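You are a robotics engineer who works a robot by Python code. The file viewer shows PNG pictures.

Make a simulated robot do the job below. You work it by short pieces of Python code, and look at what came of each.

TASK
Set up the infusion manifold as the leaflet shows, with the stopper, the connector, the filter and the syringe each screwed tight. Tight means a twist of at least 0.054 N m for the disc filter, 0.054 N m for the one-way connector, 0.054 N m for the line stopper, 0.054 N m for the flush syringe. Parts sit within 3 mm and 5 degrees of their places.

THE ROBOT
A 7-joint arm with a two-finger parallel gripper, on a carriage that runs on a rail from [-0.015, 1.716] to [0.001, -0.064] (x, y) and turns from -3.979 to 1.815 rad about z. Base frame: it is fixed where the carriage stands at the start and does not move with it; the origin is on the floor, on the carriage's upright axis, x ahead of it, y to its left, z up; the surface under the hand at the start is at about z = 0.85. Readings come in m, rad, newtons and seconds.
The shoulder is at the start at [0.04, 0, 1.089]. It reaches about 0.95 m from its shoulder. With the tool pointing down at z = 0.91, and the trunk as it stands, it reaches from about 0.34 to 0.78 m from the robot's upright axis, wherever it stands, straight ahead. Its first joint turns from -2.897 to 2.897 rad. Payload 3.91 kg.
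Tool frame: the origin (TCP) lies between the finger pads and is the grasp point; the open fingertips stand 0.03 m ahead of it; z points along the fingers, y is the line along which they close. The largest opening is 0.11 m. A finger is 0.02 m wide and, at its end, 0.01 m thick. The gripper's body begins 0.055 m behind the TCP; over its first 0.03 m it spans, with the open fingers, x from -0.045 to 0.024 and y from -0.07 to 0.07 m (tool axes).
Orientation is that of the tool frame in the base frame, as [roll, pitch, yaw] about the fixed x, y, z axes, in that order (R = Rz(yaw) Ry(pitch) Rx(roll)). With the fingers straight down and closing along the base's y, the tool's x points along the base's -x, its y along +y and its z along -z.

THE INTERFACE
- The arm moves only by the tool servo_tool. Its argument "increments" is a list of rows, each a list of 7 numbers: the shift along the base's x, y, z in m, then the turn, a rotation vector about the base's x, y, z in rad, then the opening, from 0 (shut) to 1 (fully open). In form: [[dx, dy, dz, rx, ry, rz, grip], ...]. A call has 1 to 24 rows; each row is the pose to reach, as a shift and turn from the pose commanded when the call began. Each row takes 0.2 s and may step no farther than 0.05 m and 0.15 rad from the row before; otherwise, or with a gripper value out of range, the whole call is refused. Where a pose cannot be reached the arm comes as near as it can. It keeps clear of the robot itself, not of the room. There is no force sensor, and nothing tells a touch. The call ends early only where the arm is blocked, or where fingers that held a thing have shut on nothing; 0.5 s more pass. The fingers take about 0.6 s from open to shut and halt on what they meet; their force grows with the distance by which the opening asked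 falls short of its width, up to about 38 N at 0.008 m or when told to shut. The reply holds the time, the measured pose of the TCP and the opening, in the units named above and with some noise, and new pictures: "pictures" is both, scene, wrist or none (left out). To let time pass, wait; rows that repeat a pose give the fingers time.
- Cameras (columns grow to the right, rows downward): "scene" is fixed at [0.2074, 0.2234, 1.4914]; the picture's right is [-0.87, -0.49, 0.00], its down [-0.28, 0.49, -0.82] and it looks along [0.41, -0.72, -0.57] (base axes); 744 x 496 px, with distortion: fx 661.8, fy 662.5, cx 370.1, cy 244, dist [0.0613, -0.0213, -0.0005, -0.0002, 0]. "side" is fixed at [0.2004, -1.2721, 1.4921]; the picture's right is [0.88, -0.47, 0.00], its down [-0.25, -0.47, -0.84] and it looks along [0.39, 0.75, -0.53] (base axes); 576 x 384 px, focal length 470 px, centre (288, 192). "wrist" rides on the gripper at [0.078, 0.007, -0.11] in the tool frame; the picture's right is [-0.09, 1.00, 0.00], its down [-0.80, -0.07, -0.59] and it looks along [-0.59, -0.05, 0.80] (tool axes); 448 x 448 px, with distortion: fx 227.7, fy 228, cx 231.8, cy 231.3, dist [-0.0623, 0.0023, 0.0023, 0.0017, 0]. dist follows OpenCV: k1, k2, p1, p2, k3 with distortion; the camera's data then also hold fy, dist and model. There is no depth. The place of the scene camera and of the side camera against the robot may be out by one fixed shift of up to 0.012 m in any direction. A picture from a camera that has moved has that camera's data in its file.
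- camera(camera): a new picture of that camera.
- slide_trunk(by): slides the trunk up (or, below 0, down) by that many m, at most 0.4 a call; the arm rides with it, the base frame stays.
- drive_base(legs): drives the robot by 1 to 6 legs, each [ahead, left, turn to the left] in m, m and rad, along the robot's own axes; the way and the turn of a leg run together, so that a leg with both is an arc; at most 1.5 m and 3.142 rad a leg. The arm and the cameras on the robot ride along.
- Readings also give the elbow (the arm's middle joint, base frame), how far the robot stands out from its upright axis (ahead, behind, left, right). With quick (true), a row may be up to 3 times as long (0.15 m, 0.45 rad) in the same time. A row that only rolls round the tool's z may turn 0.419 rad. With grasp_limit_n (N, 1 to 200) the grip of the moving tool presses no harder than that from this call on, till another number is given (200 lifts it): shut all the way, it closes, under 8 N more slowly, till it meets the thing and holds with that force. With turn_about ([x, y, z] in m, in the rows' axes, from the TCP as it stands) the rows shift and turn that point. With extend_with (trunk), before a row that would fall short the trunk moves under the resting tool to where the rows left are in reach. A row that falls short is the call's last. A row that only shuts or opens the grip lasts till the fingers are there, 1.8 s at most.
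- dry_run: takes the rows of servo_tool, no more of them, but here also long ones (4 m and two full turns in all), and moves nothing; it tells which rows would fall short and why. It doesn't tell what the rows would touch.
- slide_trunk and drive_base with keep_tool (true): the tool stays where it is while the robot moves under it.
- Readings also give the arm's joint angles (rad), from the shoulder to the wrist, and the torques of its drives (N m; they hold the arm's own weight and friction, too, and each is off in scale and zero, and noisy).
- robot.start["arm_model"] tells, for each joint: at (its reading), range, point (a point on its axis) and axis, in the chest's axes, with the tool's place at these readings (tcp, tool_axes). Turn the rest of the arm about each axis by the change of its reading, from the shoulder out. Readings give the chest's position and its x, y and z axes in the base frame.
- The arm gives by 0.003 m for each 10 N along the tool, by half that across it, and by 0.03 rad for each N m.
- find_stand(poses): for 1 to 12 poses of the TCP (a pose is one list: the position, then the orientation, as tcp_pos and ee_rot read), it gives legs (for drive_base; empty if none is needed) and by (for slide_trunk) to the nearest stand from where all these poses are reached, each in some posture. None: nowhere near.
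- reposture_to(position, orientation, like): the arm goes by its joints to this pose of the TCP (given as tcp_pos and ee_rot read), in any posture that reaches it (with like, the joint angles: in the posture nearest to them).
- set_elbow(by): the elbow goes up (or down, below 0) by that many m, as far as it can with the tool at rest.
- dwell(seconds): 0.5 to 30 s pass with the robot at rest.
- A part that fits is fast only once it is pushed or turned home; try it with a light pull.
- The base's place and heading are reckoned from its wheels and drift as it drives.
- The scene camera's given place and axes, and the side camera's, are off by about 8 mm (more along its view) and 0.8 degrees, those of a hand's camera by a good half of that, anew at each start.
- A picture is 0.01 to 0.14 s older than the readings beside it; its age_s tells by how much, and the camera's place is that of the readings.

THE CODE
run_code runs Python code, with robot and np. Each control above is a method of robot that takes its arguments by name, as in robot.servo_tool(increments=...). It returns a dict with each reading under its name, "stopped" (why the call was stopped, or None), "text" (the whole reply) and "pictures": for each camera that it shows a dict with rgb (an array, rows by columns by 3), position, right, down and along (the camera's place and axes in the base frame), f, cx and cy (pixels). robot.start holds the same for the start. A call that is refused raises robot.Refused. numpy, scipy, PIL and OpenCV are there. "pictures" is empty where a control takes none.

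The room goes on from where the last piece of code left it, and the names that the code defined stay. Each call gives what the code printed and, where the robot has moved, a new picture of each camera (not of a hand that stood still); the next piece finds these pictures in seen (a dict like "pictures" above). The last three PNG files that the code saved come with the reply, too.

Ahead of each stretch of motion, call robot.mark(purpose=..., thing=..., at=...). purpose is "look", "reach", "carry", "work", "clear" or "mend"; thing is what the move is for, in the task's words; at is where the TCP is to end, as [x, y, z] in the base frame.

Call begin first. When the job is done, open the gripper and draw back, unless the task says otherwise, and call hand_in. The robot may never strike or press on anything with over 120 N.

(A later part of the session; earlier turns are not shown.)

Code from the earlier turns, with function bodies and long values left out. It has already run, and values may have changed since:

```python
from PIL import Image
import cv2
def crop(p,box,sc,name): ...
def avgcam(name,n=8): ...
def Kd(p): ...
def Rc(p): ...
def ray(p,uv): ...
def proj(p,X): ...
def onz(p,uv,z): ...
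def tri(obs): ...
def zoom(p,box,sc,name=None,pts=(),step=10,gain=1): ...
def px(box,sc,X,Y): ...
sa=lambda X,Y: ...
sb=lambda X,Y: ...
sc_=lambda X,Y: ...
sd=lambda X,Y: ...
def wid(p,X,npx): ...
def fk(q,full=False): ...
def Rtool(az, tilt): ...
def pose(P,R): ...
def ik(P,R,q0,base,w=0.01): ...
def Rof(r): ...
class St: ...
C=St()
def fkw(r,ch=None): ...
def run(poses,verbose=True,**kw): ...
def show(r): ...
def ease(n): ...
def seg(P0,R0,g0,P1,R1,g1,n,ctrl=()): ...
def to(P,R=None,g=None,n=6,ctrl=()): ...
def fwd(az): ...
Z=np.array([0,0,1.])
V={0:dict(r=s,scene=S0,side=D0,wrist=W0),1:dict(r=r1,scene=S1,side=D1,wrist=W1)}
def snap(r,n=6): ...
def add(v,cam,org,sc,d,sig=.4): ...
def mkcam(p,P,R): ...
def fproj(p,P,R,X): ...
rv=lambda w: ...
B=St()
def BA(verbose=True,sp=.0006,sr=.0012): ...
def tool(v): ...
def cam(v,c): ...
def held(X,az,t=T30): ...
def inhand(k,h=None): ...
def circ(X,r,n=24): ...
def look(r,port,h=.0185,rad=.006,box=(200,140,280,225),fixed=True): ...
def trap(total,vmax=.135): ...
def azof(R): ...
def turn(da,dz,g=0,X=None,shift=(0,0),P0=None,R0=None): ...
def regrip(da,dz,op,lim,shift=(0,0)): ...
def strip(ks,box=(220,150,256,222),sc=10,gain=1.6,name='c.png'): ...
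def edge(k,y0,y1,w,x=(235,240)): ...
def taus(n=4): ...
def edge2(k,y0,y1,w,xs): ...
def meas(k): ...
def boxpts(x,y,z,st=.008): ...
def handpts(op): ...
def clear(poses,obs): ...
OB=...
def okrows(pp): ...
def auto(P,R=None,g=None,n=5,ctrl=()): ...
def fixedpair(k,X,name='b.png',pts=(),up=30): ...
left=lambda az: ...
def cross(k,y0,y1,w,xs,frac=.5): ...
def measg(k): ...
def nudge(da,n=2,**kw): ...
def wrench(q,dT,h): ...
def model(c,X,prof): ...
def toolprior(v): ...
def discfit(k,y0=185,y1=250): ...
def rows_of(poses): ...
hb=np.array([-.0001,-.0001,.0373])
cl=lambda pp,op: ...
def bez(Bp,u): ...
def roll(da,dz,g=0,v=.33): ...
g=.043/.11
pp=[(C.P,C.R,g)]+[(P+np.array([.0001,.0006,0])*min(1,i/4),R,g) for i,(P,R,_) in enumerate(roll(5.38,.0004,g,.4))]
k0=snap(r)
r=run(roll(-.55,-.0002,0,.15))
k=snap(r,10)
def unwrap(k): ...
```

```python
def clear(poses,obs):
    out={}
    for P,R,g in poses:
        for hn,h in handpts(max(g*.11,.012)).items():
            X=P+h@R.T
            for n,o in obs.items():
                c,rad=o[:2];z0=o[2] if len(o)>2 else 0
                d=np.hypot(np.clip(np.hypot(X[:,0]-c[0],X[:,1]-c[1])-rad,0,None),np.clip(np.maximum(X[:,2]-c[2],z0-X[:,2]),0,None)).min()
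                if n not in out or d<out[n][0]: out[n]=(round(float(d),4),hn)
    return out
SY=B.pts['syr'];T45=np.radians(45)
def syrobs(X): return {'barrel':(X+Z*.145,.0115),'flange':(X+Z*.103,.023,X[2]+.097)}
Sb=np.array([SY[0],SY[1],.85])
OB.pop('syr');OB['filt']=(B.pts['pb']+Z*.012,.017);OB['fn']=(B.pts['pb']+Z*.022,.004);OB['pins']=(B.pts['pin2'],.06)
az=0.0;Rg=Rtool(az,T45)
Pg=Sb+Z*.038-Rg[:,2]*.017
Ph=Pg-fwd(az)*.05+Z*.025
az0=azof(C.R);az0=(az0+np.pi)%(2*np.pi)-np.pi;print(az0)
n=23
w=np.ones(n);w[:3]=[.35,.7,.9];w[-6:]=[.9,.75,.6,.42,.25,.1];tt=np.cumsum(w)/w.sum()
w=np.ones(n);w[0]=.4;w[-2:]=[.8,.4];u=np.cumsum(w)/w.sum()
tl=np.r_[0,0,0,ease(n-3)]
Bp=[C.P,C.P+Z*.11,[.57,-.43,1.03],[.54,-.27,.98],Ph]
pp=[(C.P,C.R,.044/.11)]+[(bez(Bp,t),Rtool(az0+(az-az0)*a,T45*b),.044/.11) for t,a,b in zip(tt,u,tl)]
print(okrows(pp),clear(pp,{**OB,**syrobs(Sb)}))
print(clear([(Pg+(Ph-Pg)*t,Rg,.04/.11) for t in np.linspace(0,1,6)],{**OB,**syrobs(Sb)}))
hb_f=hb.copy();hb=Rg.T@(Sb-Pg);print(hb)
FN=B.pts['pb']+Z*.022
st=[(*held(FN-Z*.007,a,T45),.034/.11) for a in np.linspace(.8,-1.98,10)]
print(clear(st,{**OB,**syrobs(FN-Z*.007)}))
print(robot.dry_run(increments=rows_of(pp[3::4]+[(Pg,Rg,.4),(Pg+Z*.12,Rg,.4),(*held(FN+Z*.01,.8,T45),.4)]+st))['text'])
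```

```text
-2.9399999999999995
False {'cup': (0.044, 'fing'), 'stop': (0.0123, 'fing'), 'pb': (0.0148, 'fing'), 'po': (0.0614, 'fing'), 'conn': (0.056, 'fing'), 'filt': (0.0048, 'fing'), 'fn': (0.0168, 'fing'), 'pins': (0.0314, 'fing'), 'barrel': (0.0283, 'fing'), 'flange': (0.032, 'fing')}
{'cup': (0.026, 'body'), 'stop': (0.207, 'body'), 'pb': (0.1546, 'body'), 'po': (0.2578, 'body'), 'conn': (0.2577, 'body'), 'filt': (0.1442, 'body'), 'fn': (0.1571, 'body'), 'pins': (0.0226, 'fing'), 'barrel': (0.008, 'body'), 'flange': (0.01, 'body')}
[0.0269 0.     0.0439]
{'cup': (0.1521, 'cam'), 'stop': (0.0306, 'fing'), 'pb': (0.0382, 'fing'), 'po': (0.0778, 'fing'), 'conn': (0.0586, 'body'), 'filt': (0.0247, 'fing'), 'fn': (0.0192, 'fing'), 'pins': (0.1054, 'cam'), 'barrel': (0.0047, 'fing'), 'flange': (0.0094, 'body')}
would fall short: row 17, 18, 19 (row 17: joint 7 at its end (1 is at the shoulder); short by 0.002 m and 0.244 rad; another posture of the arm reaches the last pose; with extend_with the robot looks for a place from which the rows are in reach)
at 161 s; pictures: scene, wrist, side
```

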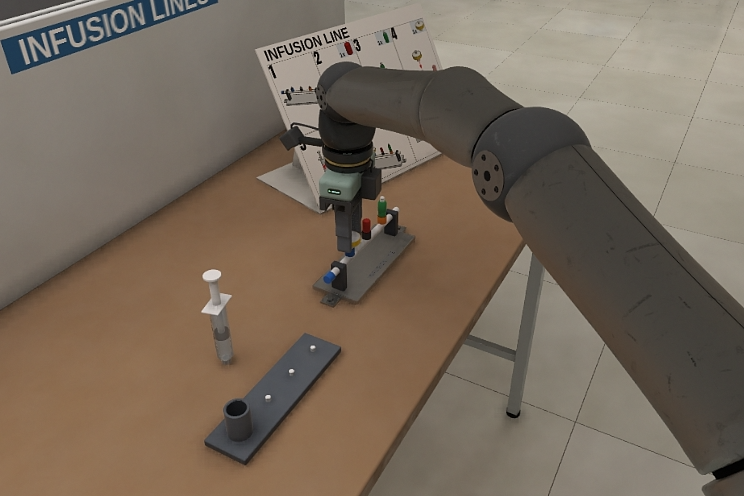

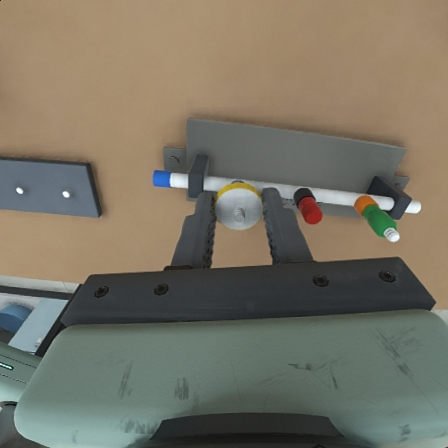

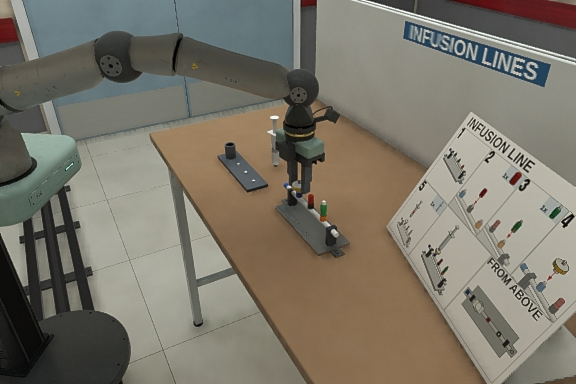

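```python
import re
def probe(poses,sg):
    P,R,g=poses[-1];ex=[(P,R@rv([0,0,sg*a]),g) for a in [3.1]]
    try: t=robot.dry_run(increments=rows_of(poses+ex))['text']
    except robot.Refused as e: return str(e)[:60]
    m=re.search(r'row (\d+): .*short by ([\d.]+) m and ([\d.]+) rad',t)
    if not m: return t[:40]
    return round(sg*(3.0+float(m.group(3))-3.1),2) if int(m.group(1))>=len(poses)+1 else t[:90]
for dz in [0,.08,.12,.16]:
    out=[]
    for ae in [.8,.1,-.6,-1.0,-1.4,-1.95]:
        seq=[(C.P+Z*(.1+dz),Rtool(-1.5,.3),.4),(*held(FN+Z*dz,0,.6),.4)]+[(*held(FN+Z*(dz-.007),a,T45),.3) for a in np.linspace(.8,ae,8)]
        out.append(probe(seq,1 if ae<-.5 else -1))
    print(dz,out)
    q=np.array([0,1.,0,1.,0,.6,0]);o=[]
    for a in [-.583,-1,-1.4,-1.95]:
        P,R=held(FN-Z*.007,a,T45);q,e=ik(P,R,q,np.array([.0007,-.068,1.089-dz,-.612]));o.append(q.round(2))
    print('   ',o[0],o[-1])
```

```text
0 ['every row is in reach', 'every row is in reach', 'every row is in reach', 'every row is in reach', 0.28, 1.03]
    [-0.03  0.71 -0.    1.62 -0.    0.02  0.  ] [-0.6   1.29 -1.04  0.84  0.21  1.2   1.45]
0.08 ['every row is in reach', 'every row is in reach', 'every row is in reach', 'every row is in reach', 0.28, 1.0]
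    [-0.03  0.59  0.    1.58 -0.    0.18  0.  ] [-0.55  1.16 -0.93  0.76  0.05  1.31  1.44]
0.12 ['every row is in reach', 'every row is in reach', 'every row is in reach', 'every row is in reach', 0.28, 1.0]
    [-0.03  0.55  0.    1.54 -0.01  0.27  0.01] [-0.5   1.11 -0.84  0.68 -0.05  1.39  1.44]
0.16 ['would fall short: row 1 (row 1: the arm is stretched; short by 0.052 m and 0.279 rad; anot', 'would fall short: row 1 (row 1: the arm is stretched; short by 0.052 m and 0.279 rad; anot', 'would fall short: row 1 (row 1: the arm is stretched; short by 0.052 m and 0.279 rad; anot', 'would fall short: row 1 (row 1: the arm is stretched; short by 0.052 m and 0.279 rad; anot', 'would fall short: row 1, 11 (row 1: the arm is stretched; short by 0.052 m and 0.279 rad; ', 'would fall short: row 1, 11 (row 1: the arm is stretched; short by 0.052 m and 0.279 rad; ']
    [-0.03  0.51  0.    1.48 -0.01  0.37  0.01] [-0.43  1.09 -0.73  0.55 -0.14  1.5   1.42]
at 161 s; pictures: scene, wrist, side
```

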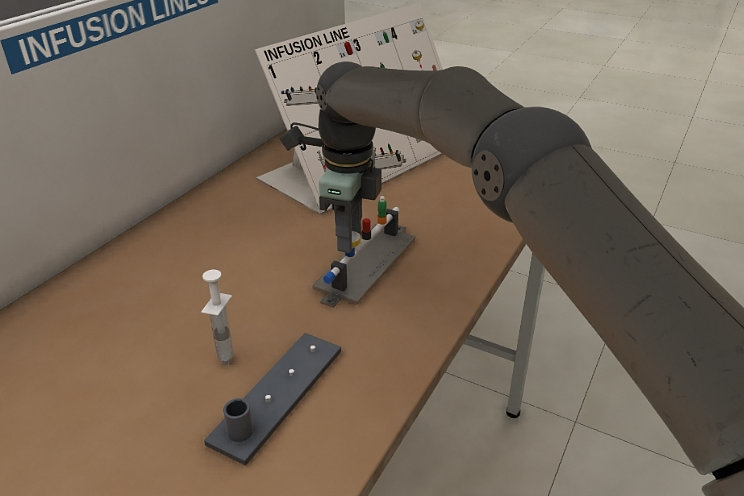

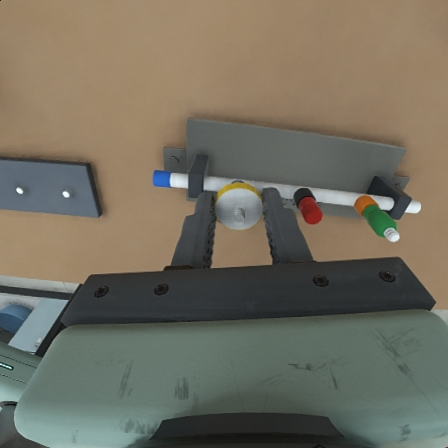

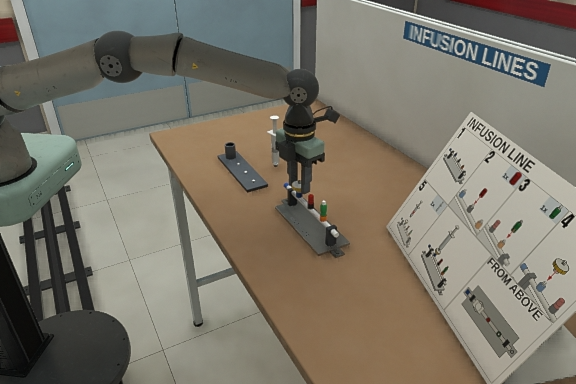

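```python
for dz in [0,.06,.10]:
  for azp in [0.,.3]:
    Rp=Rtool(azp,T45);Pp=Sb-Rp@hb
    pre=[(P+Z*dz*min(1,i/2),R,g) for i,(P,R,g) in enumerate(pp[7::5])]+[(Pp+Z*dz,Rp,.4),(Pp+Z*(dz+.11),Rtool(azp+.2,T45),.4),(*held(FN+Z*(.01+dz),.8,T45),.4)]
    S_=lambda A:[(*held(FN+Z*(dz-.007),a,T45),.3) for a in A]
    seq=pre+S_(np.linspace(.8,-1.95,10))
    print(dz,azp,robot.dry_run(increments=rows_of(seq))['text'][:100],probe(pre,-1),probe(seq,1))
    q,e=ik(Pp,Rp,np.array([-.3,.8,0,1.5,0,.2,0]),np.array([.0007,-.068,1.089-dz,-.612]));print('   ',q.round(2))
```

```text
0 0.0 would fall short: row 15, 16, 17 (row 15: joint 7 at its end (1 is at the shoulder); short by 0.002  every row is in reach would fall short: row 15, 16, 17, 18 (row 15: joint 7 at its end (1 is at the shoulder); s
    [-0.04  0.83  0.34  1.78 -0.3  -0.18 -0.11]
0 0.3 would fall short: row 15, 16, 17 (row 15: joint 7 at its end (1 is at the shoulder); short by 0.002  every row is in reach would fall short: row 15, 16, 17, 18 (row 15: joint 7 at its end (1 is at the shoulder); s
    [ 0.31  1.01  0.76  1.69 -0.41  0.06 -0.53]
0.06 0.0 would fall short: row 15, 16, 17 (row 15: joint 7 at its end (1 is at the shoulder); short by 0.002  every row is in reach would fall short: row 15, 16, 17, 18 (row 15: joint 7 at its end (1 is at the shoulder); s
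    [ 0.02  0.72  0.42  1.79 -0.24 -0.06 -0.16]
0.06 0.3 would fall short: row 15, 16, 17 (row 15: joint 7 at its end (1 is at the shoulder); short by 0.002  every row is in reach would fall short: row 15, 16, 17, 18 (row 15: joint 7 at its end (1 is at the shoulder); s
    [ 0.34  0.9   0.81  1.7  -0.29  0.15 -0.59]
0.1 0.0 every row is in reach every row is in reach 1.0
    [ 0.05  0.66  0.47  1.78 -0.18  0.02 -0.21]
0.1 0.3 every row is in reach every row is in reach 1.0
    [ 0.36  0.83  0.84  1.69 -0.2   0.21 -0.63]
at 161 s; pictures: scene, wrist, side
```

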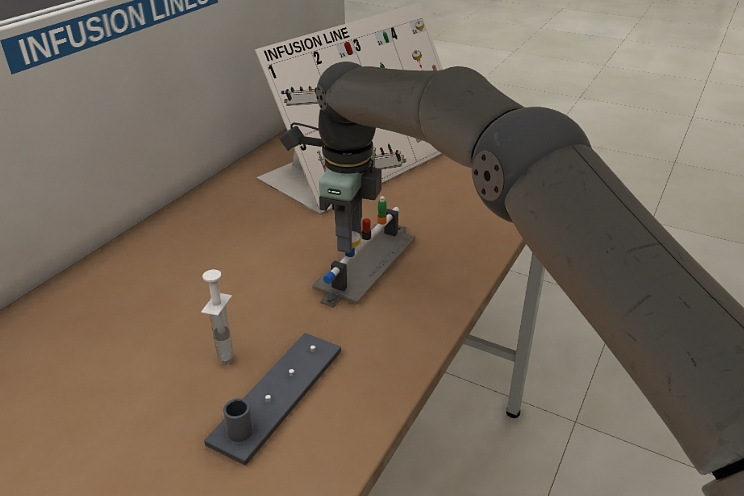

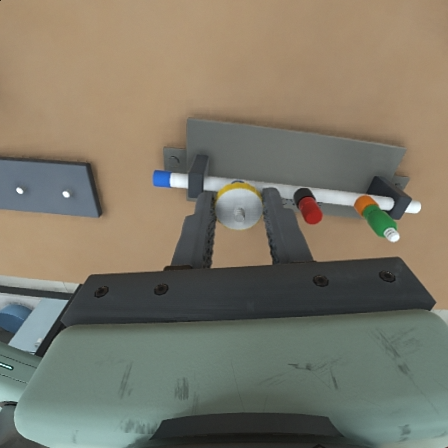

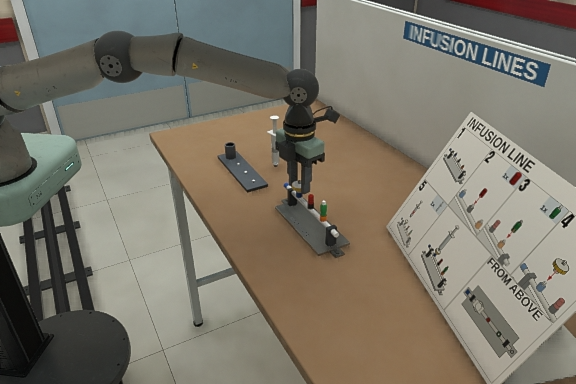

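```python
az=0.1;Rg=Rtool(az,T45);Pg=Sb-Rg@hb
Ph=Pg-fwd(az)*.06+Z*.02;DZ=.11
n=24
w=np.ones(n);w[:3]=[.35,.7,.9];w[-5:]=[.9,.75,.55,.35,.15];tt=np.cumsum(w)/w.sum()
w=np.ones(n);w[0]=.4;w[-2:]=[.8,.4];u=np.cumsum(w)/w.sum()
w=np.ones(n);w[:4]=[0,0,.3,.7];w[-2:]=[.8,.4];tl=np.cumsum(w)/w.sum()
Bp=[C.P,C.P+Z*.10,[.57,-.43,1.03],[.56,-.29,1.04],Ph+Z*DZ]
g=.044/.11
pp=[(bez(Bp,t),Rtool(az0+(az-az0)*a,T45*b),g) for t,a,b in zip(tt,u,tl)]
dn=[(Ph+Z*DZ*t,Rg,g) for t in np.linspace(0,1,12)]
cc=clear(pp+dn,{**OB,**syrobs(Sb)});print(okrows(pp),cc)
seq=pp[3::4]+[(Pg+Z*DZ,Rg,.4),(Pg+Z*(DZ+.11),Rtool(az+.2,T45),.4),(*held(FN+Z*(.01+DZ),.8,T45),.4)]+[(*held(FN+Z*(DZ-.007),a,T45),.3) for a in np.linspace(.8,-1.95,10)]
t_=robot.dry_run(increments=rows_of(seq))['text'];print(t_)
assert okrows(pp) and cc['flange'][0]>.02 and t_.startswith('every')
robot.mark(purpose='clear',thing='disc filter',at=list(map(float,C.P)))
run([(C.P,C.R,g)])
robot.mark(purpose='reach',thing='flush syringe',at=list(map(float,Pg)))
ra=run(pp)
assert not ra['stopped']
r=robot.slide_trunk(by=-DZ);C.P=C.P-Z*DZ;r['cmd']=(C.P.copy(),C.R.copy());show(r);print(r['stopped'])
k=snap(r);c=cam(k,'wrist')
zoom(c,(150,110,330,275),7,'a.png',pts=[proj(c,B.pts[n]) for n in B.pts]+list(model(c,SY,[(.85,.006),(.859,.0098),(.9,.0098)])),gain=1.)
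```

```text
True {'cup': (0.0448, 'fing'), 'stop': (0.0123, 'fing'), 'pb': (0.0166, 'fing'), 'po': (0.0632, 'fing'), 'conn': (0.0562, 'fing'), 'filt': (0.0049, 'fing'), 'fn': (0.0171, 'fing'), 'pins': (0.0264, 'fing'), 'barrel': (0.0375, 'fing'), 'flange': (0.026, 'fing')}
every row is in reach
t 161.2 cmd [ 0.6343 -0.4861  0.9504] err mm [ 0.6 -0.3 -0.5] mrad [ 1.6 -4.8  4.4] fk [ 0.3  0.1 -0. ] open 0.0435 chest 1.0895
   q [-0.005, 1.145, 0.075, 0.689, -0.068, 1.307, 2.375] tau [1.2, -34.52, -2.1, -7.09, 0.04, -0.04, 0.17]
t 166.5 cmd [ 0.6159 -0.26    1.03  ] err mm [0.  1.  1.4] mrad [ 0.9 -4.5 -2. ] fk [ 0.4 -0.3 -0.5] open 0.0435 chest 1.0891
   q [0.475, 0.642, 0.895, 1.934, -0.991, 0.101, 0.377] tau [1.12, -20.19, 1.42, -5.6, -0.03, -0.72, 0.14]
t 168.4 cmd [ 0.6159 -0.26    0.92  ] err mm [0.6 1.6 0.2] mrad [ 1.4 -2.5 -5.3] fk [-0.1  0.4  0.8] open 0.0435 chest 0.9802
   q [0.487, 0.649, 0.913, 1.936, -1.049, 0.11, 0.429] tau [0.65, -19.99, 1.51, -5.37, -0.1, -0.71, 0.17]
None
view 45
at 168 s; pictures: scene, wrist, side, a.png
```

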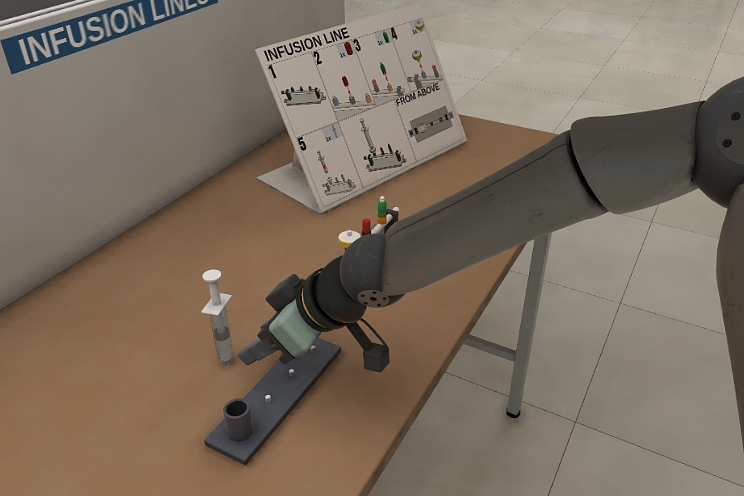

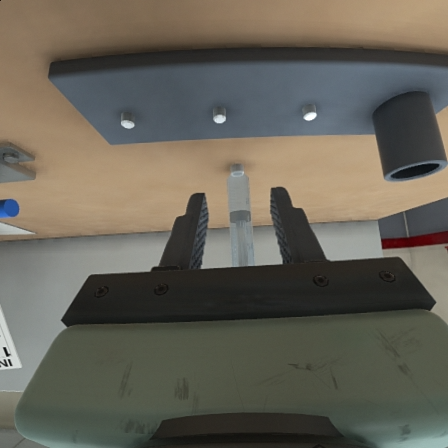

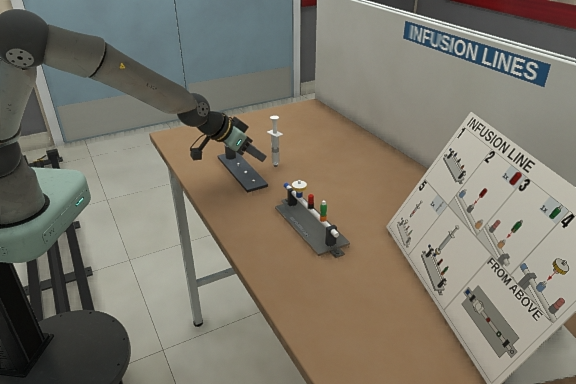

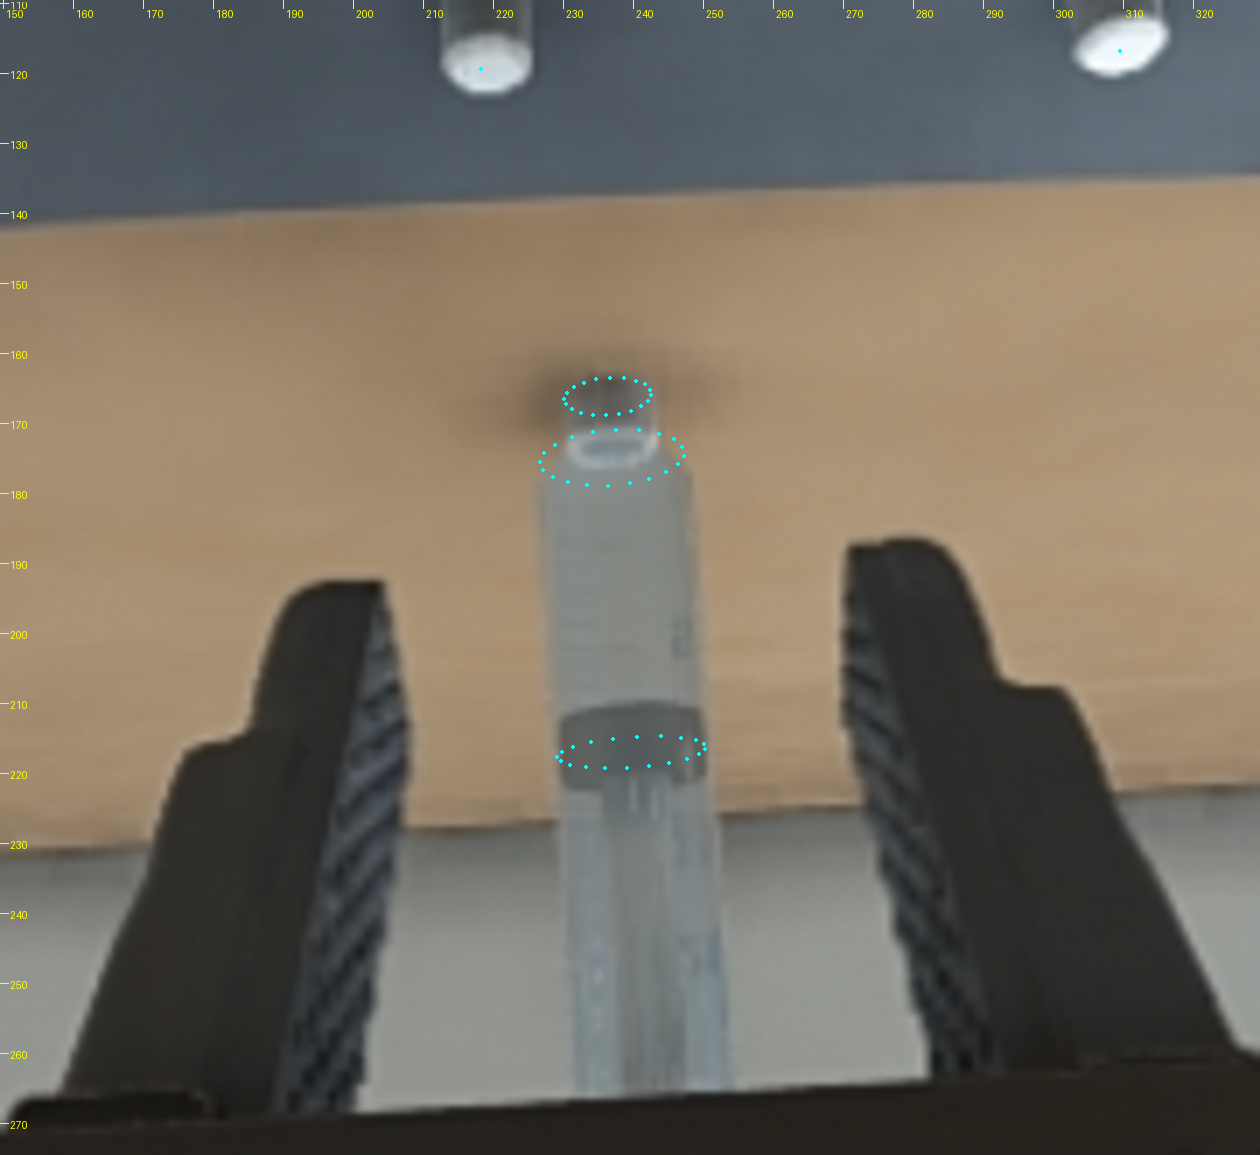

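```python
add(45,'wrist',(150,110),7,{'pin2':(487,70),'pin3':(1121,46)},.5)
BA(False,sp=.0006,sr=.002);SY=B.pts['syr'];Sb=np.array([SY[0],SY[1],.85])
P_,R_=tool(45);ct=mkcam(V[45]['wrist'],B.CT,B.CR)
Xs=R_.T@(Sb+Z*.05-P_);d_=ray(ct,px((150,110),7,633,745));Xo=B.CT+d_*np.linalg.norm(Xs-B.CT)
print(SY,P_-C.P,Xs,Xo)
Pg=C.P+fwd(az)*(.06-(P_-C.P)@fwd(az))-Z*.02+left(az)*Xo[1]
pp=to(Pg,None,.036/.11,n=7,ctrl=[C.P+fwd(az)*.025-Z*.018])
seq=[pp[-1],(Pg+Z*.11,Rtool(az+.2,T45),.4),(*held(FN+Z*.01,.8,T45),.4)]+[(*held(FN-Z*.007,a,T45),.3) for a in np.r_[np.linspace(.8,-1.95,7),np.linspace(-1.95,.8,7)[1:],np.linspace(.8,-1.95,7)[1:]]]
t_=robot.dry_run(increments=rows_of(seq))['text'];print(t_,probe(seq[:10],1))
assert t_.startswith('every') and abs(Xo[1])<.003
r=run(pp);k=snap(r);c=cam(k,'wrist')
zoom(c,(170,130,310,275),7,'a.png',pts=[proj(c,B.pts[n]) for n in B.pts]+list(model(c,SY,[(.85,.006),(.859,.0098),(.9,.0098)]))+[proj(c,inhand(k)+Z*z) for z in [0,.025,.05,.075]],gain=1.)
fixedpair(k,Sb,up=100)
```

```text
[ 0.6876 -0.2527  0.9949] [0.0004 0.0003 0.0007] [-0.0358 -0.      0.0654] [-0.0351 -0.      0.0659]
every row is in reach every row is in reach
t 170.0 cmd [ 0.6751 -0.2541  0.9   ] err mm [-0.9  0.9  0.9] mrad [ 3.4 -1.3 -4.2] fk [-0.5  0.3  1.1] open 0.0374 chest 0.9802
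   q [0.319, 0.766, 0.824, 1.754, -1.056, 0.159, 0.428] tau [0.7, -24.68, 1.92, -5.65, -0.02, -0.72, 0.17]
view 46
at 170 s; pictures: scene, wrist, side, a.png, b.png
```

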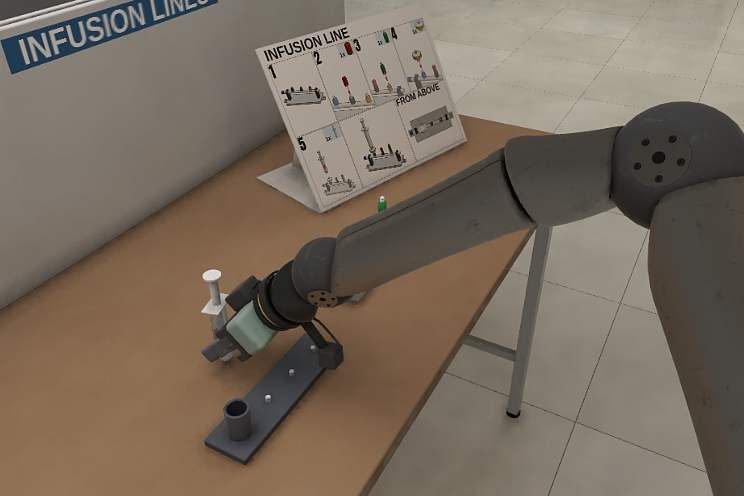

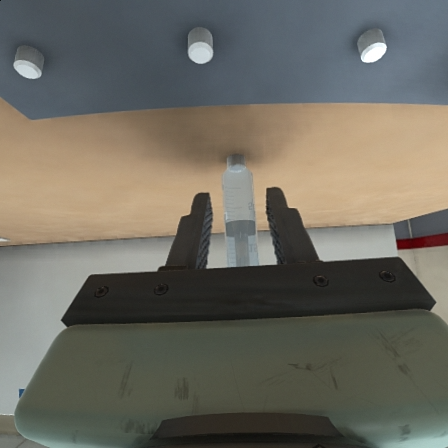

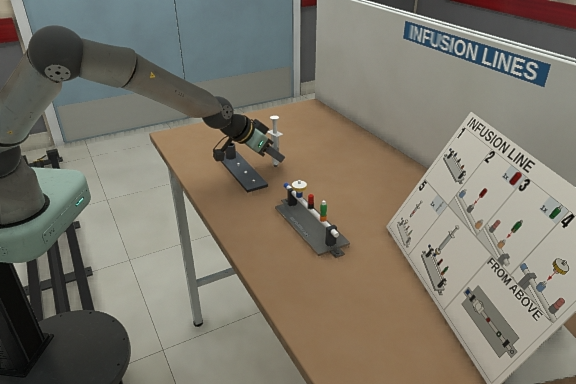

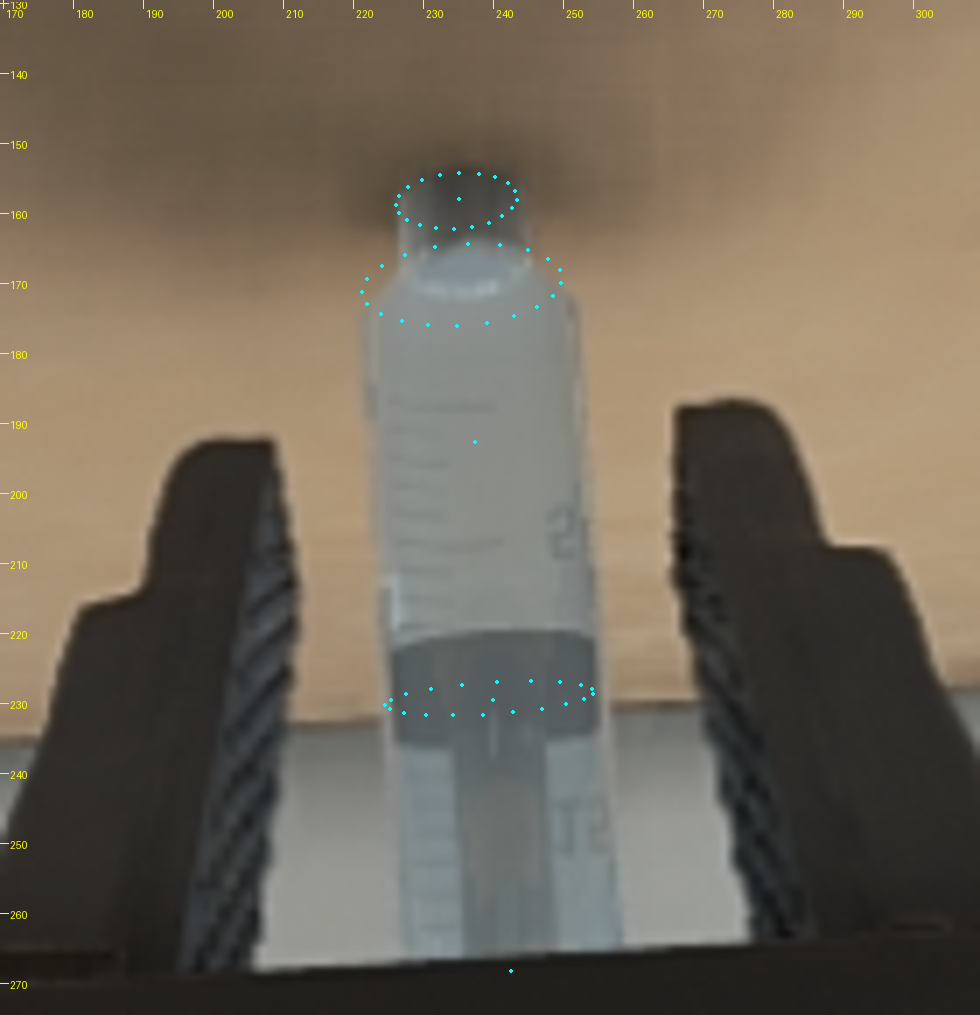

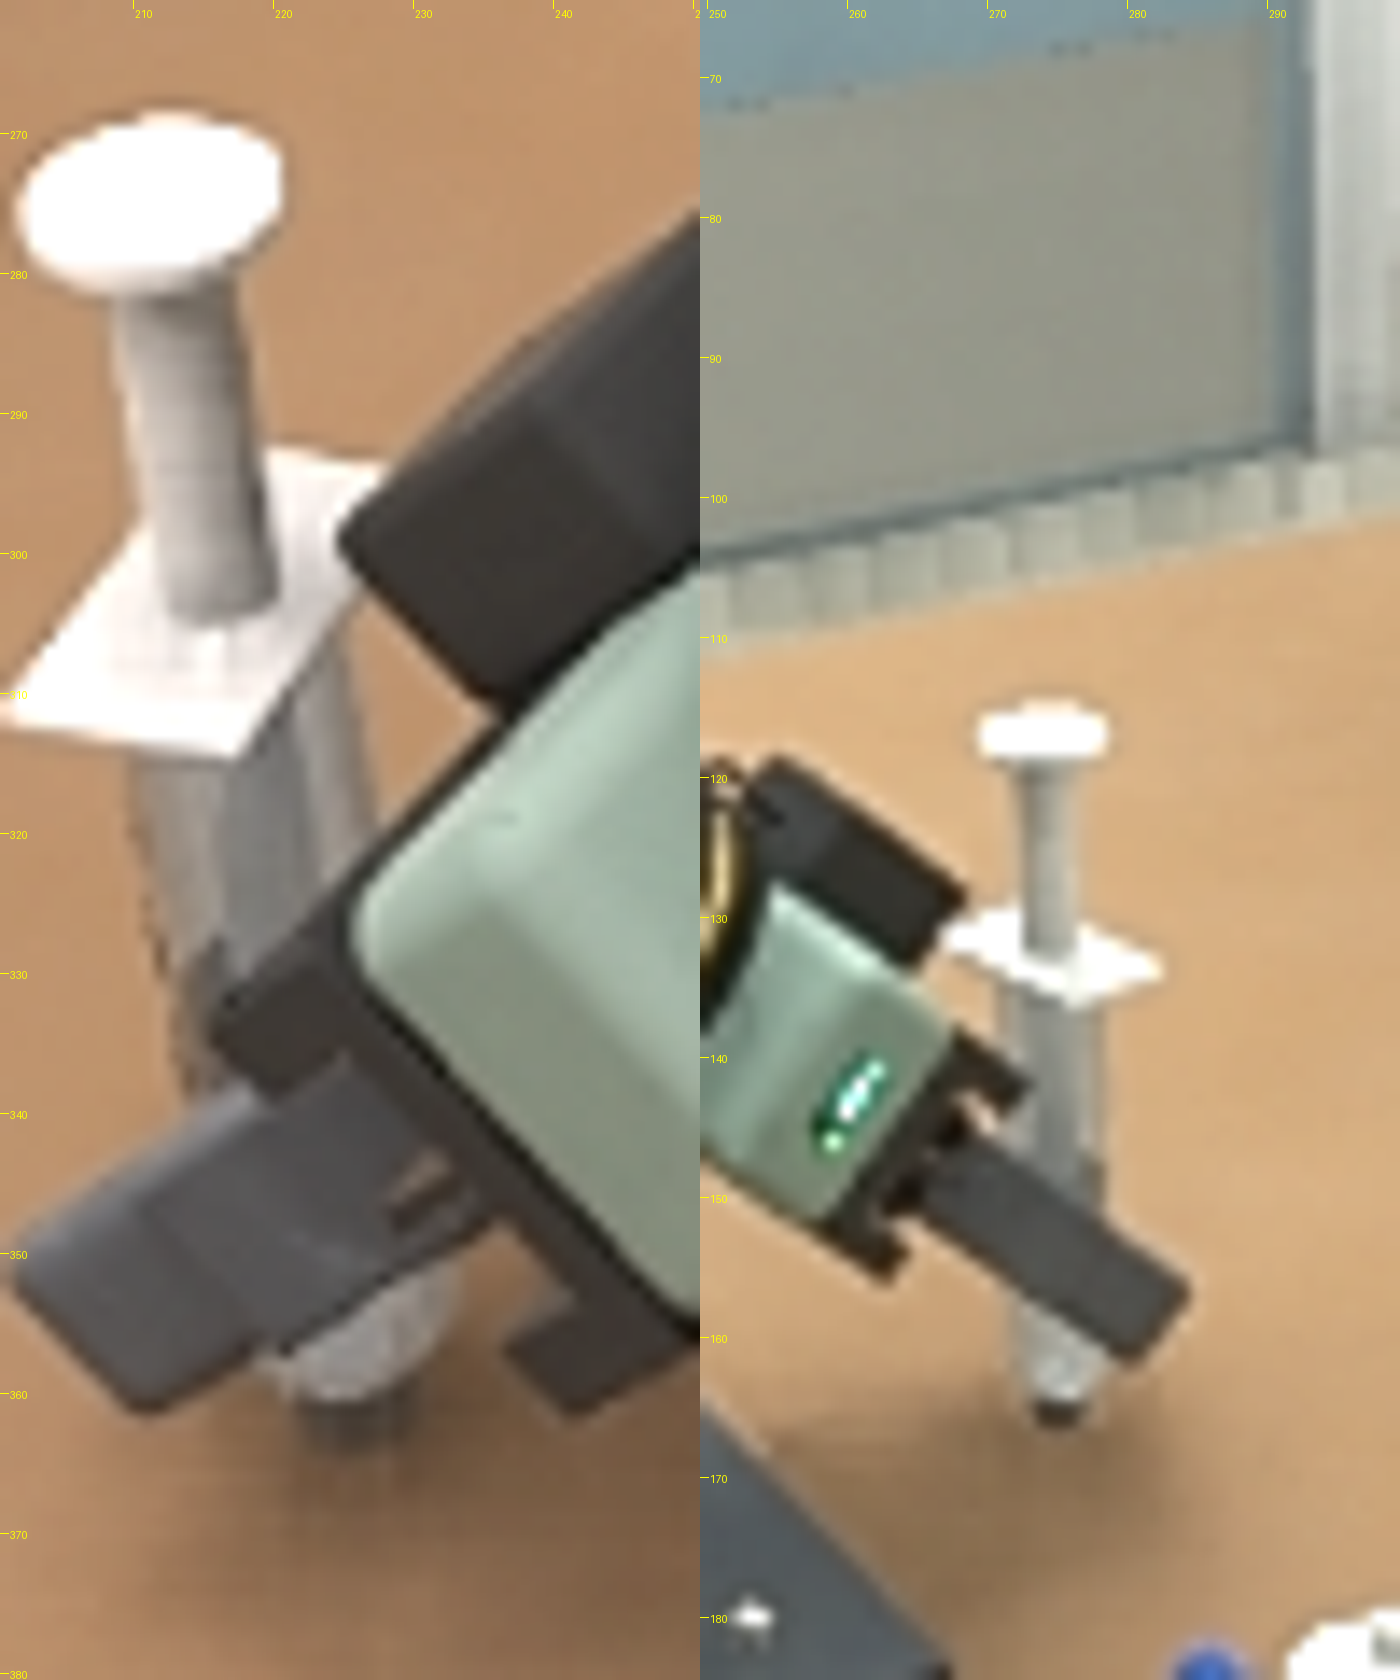

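```python
r=run([(C.P,C.R,0.0)],grasp_limit_n=12);k=snap(r);c=cam(k,'wrist')
def blob(k,cn,X,rad):
    c=cam(k,cn);u=proj(c,X)
    for it in range(3):
        x0,y0=np.round(u).astype(int)-rad;a=c['rgbf'][y0:y0+2*rad+1,x0:x0+2*rad+1,2];m=np.percentile(a,97);w=np.clip((a/m-.75)/.15,0,1)
        yy,xx_=np.mgrid[:a.shape[0],:a.shape[1]];u=np.array([x0+(xx_*w).sum()/w.sum(),y0+(yy*w).sum()/w.sum()])
    return u
def thumb(k,X): return tri([(cam(k,'scene'),blob(k,'scene',X,13)),(cam(k,'side'),blob(k,'side',X,8))])
print(thumb(46,SY),thumb(k,SY))
strip([46,k],box=(195,140,285,272),sc=8,gain=1.2,name='a.png')
for n_ in ['pin1','pin2','pin3']:
    u_=blob(46,'wrist',B.pts[n_],15);print(n_,u_,proj(cam(46,'wrist'),B.pts[n_]))
zoom(cam(46,'wrist'),(0,20,400,90),4,'b.png',pts=[proj(cam(46,'wrist'),B.pts[n]) for n in B.pts])
P_,R_=tool(46);print(R_.T@(Sb-P_),P_-C.P)
print('filter tip',tri([(cam(46,'side'),proj(cam(46,'side'),FN)),(cam(45,'scene'),proj(cam(45,'scene'),FN))]))
fixedpair(45,FN,'c.png',pts=[FN]+list(circ(FN-Z*.01,.016)),up=20)
```

```text
t 171.6 cmd [ 0.6751 -0.2541  0.9   ] err mm [-1.   0.9  1.2] mrad [ 3.4 -1.3 -4.2] fk [-0.8 -1.   1.1] open 0.0203 chest 0.9802
   q [0.321, 0.766, 0.824, 1.754, -1.056, 0.159, 0.428] tau [1.14, -23.85, 2.29, -5.79, -0.03, -0.65, 0.12]
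view 47
(array([ 0.6877, -0.2529,  0.9942]), [array([-0., -0.]), array([-0.,  0.])]) (array([ 0.6876, -0.2531,  0.9943]), [array([0., 0.]), array([ 0., -0.])])
pin1 [26.2625 69.4146] [24.0316 71.4244]
pin2 [200.1604  52.3889] [197.2063  55.7381]
pin3 [374.3211  52.7339] [370.9948  54.5916]
[ 0.0263 -0.0003  0.0447] [-0.0006  0.0003  0.0002]
filter tip (array([ 0.6343, -0.4859,  0.9419]), [array([0., 0.]), array([-0.,  0.])])
at 172 s; pictures: scene, wrist, side, a.png, b.png, c.png
```

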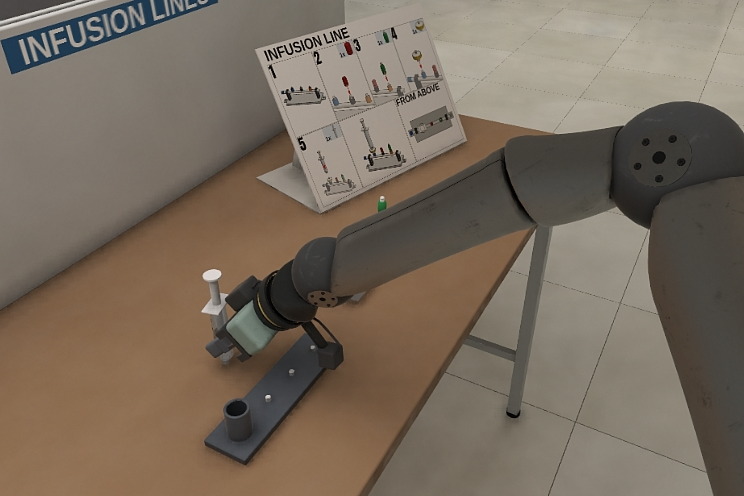

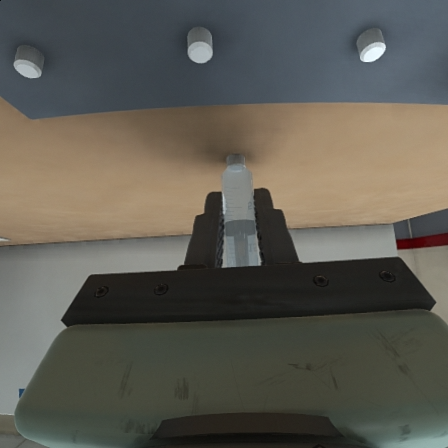

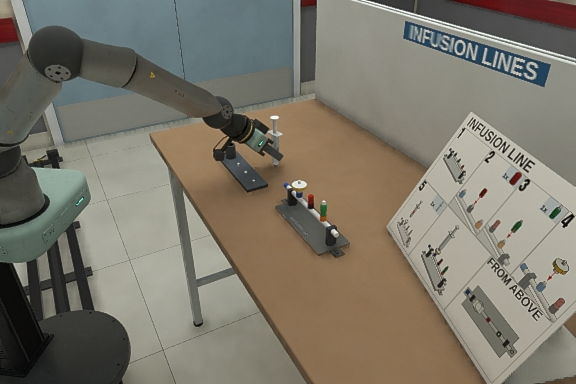

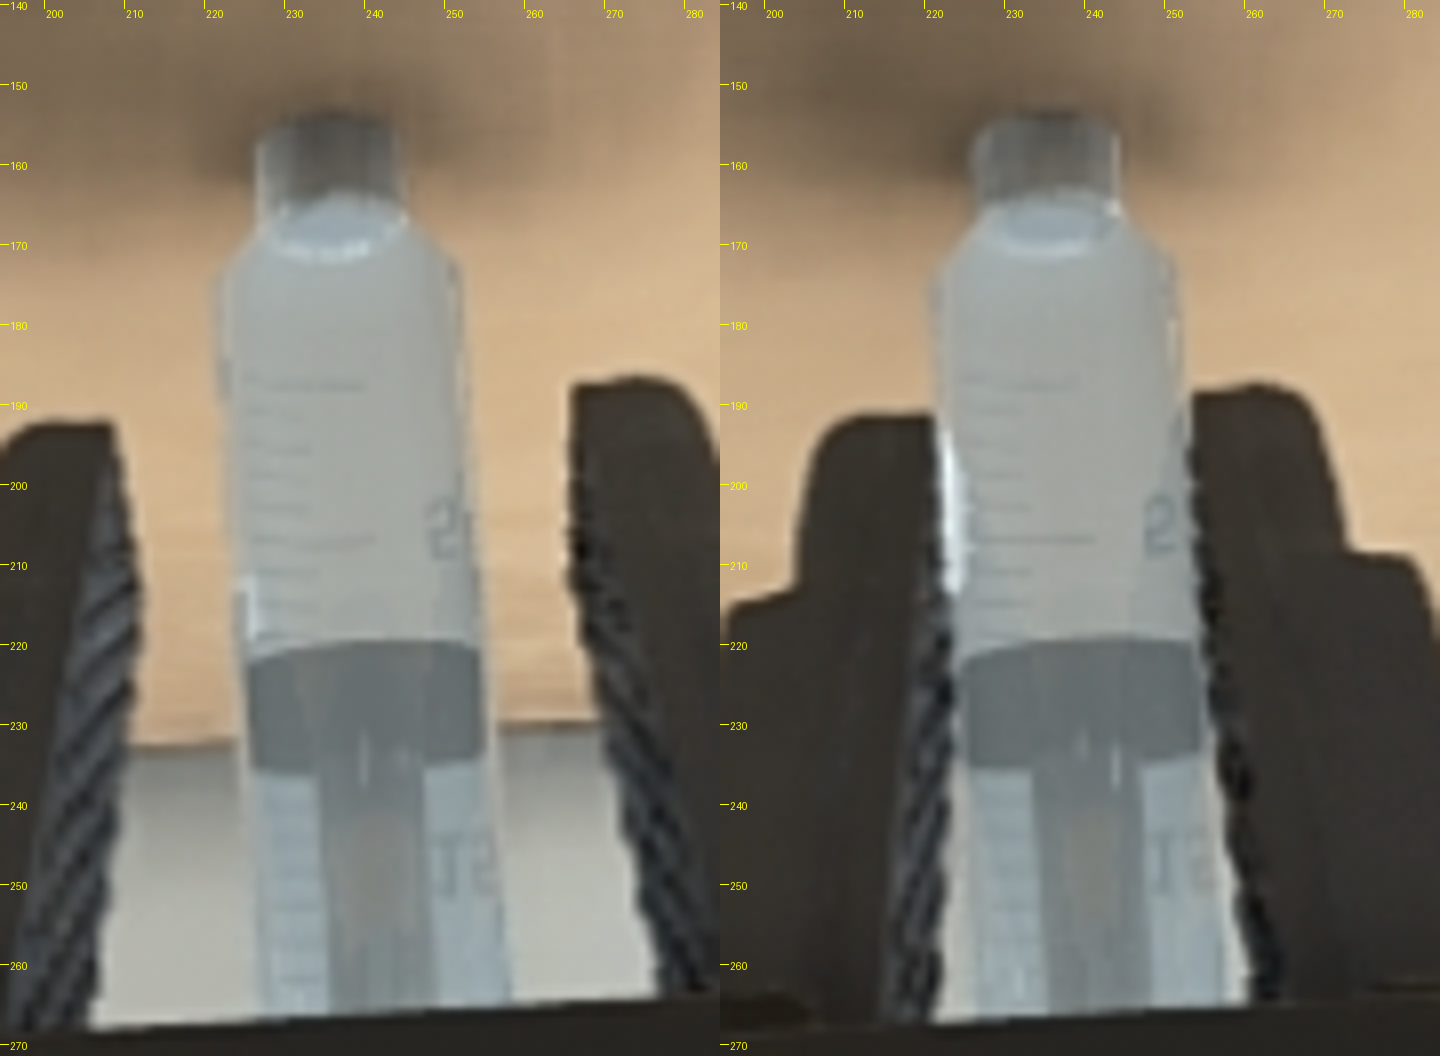

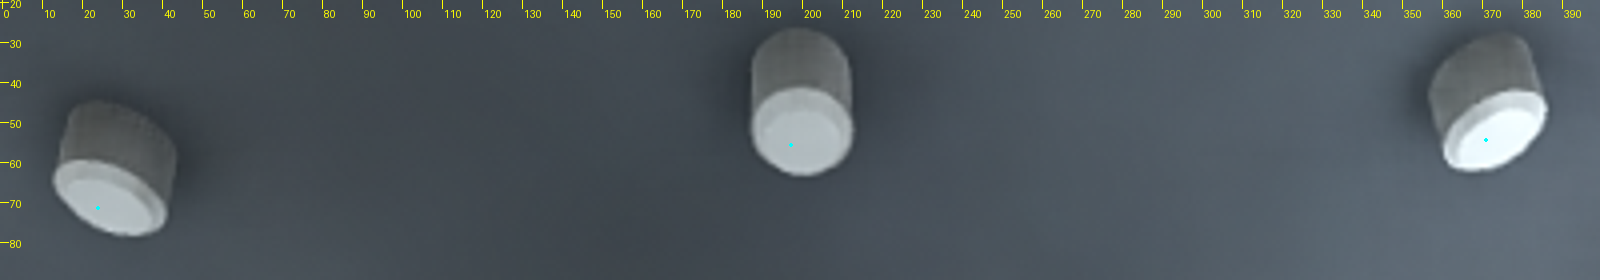

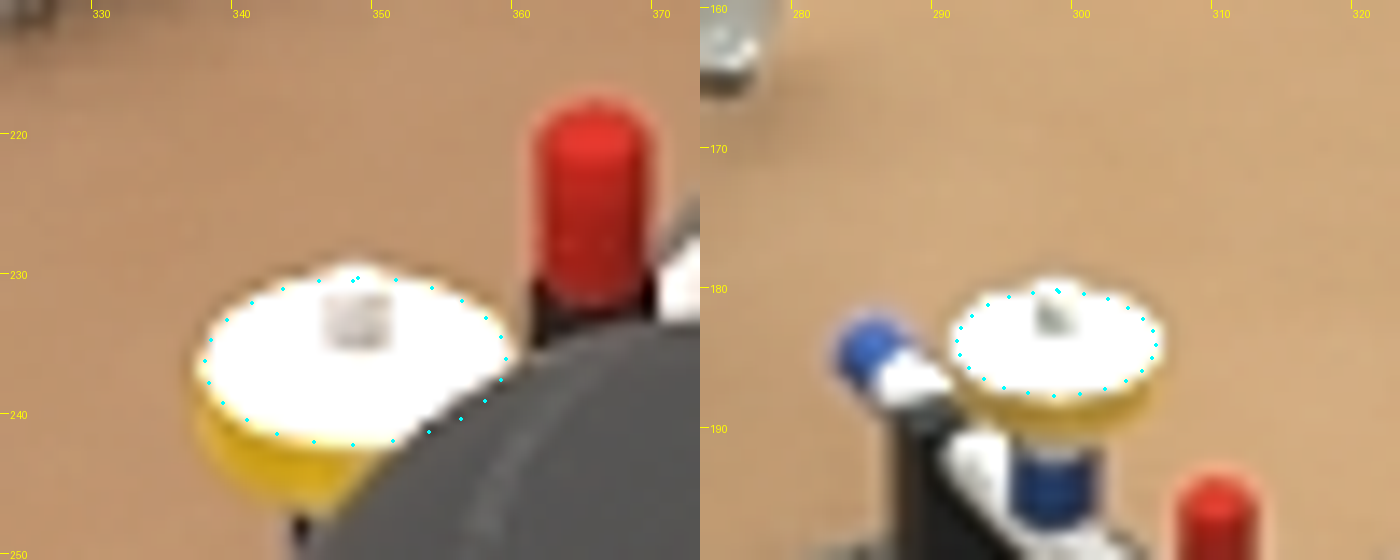

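```python
add(46,'wrist',(0,20),4,{'pin1':(107,206),'pin2':(802,142),'pin3':(1496,138)},1.)
BA(False,sp=.0006,sr=.002);SY=B.pts['syr'];Sb=np.array([SY[0],SY[1],.85])
P_,R_=tool(46);hb=R_.T@(Sb-P_);print(hb,P_-C.P);hb[1]=0
FN=B.pts['pb']+Z*.0218;OFF=np.array([0,.0006,0]);az=.8
P1,R1=held(FN+Z*.009,az,T45)
pp=auto(P1,R1,0,n=15,ctrl=[C.P+Z*.12,P1+Z*.045]);print(len(pp),clear([(P,R,.2) for P,R,g in pp],OB))
t_=robot.dry_run(increments=rows_of(pp))['text'];print(t_);assert t_.startswith('every')
robot.mark(purpose='carry',thing='flush syringe',at=list(map(float,P1-Z*.012)))
r=run(pp);k=snap(r);c=cam(k,'wrist')
zoom(c,(195,110,285,200),12,'a.png',pts=list(model(c,FN,[(FN[2],.0033),(FN[2]-.01,.016)]))+list(proj(c,circ(inhand(k),.006))),gain=1.)
fixedpair(k,FN,pts=[FN,inhand(k)])
print(tool(k)[0]-C.P,inhand(k)-FN,'thumb',thumb(k,inhand(k)+Z*.1445)[0]-FN,r['elbow'])
```

```text
[0.0264 0.0004 0.0447] [-0.0005 -0.0002  0.0002]
15 {'cup': (0.029, 'body'), 'stop': (0.0534, 'fing'), 'pb': (0.0532, 'fing'), 'po': (0.095, 'fing'), 'conn': (0.0746, 'body'), 'filt': (0.0407, 'fing'), 'fn': (0.0315, 'fing'), 'pins': (0.026, 'cam')}
every row is in reach
t 174.9 cmd [ 0.6253 -0.4956  1.001 ] err mm [ 0.6  0.5 -0.3] mrad [ 4.6 -1.9  1.4] fk [0.7 0.4 1. ] open 0.0202 chest 0.9797
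   q [0.506, 1.333, 1.587, 0.63, -0.693, 1.51, -1.22] tau [1.4, -33.36, 2.73, -1.53, 0.59, -0.25, 0.11]
view 48
[ 0.0005  0.0002 -0.    ] [ 0.0006 -0.0002  0.009 ] thumb [0.0011 0.0001 0.1535] [0.2283, -0.4056, 1.0711]
at 175 s; pictures: scene, wrist, side, a.png, b.png
```

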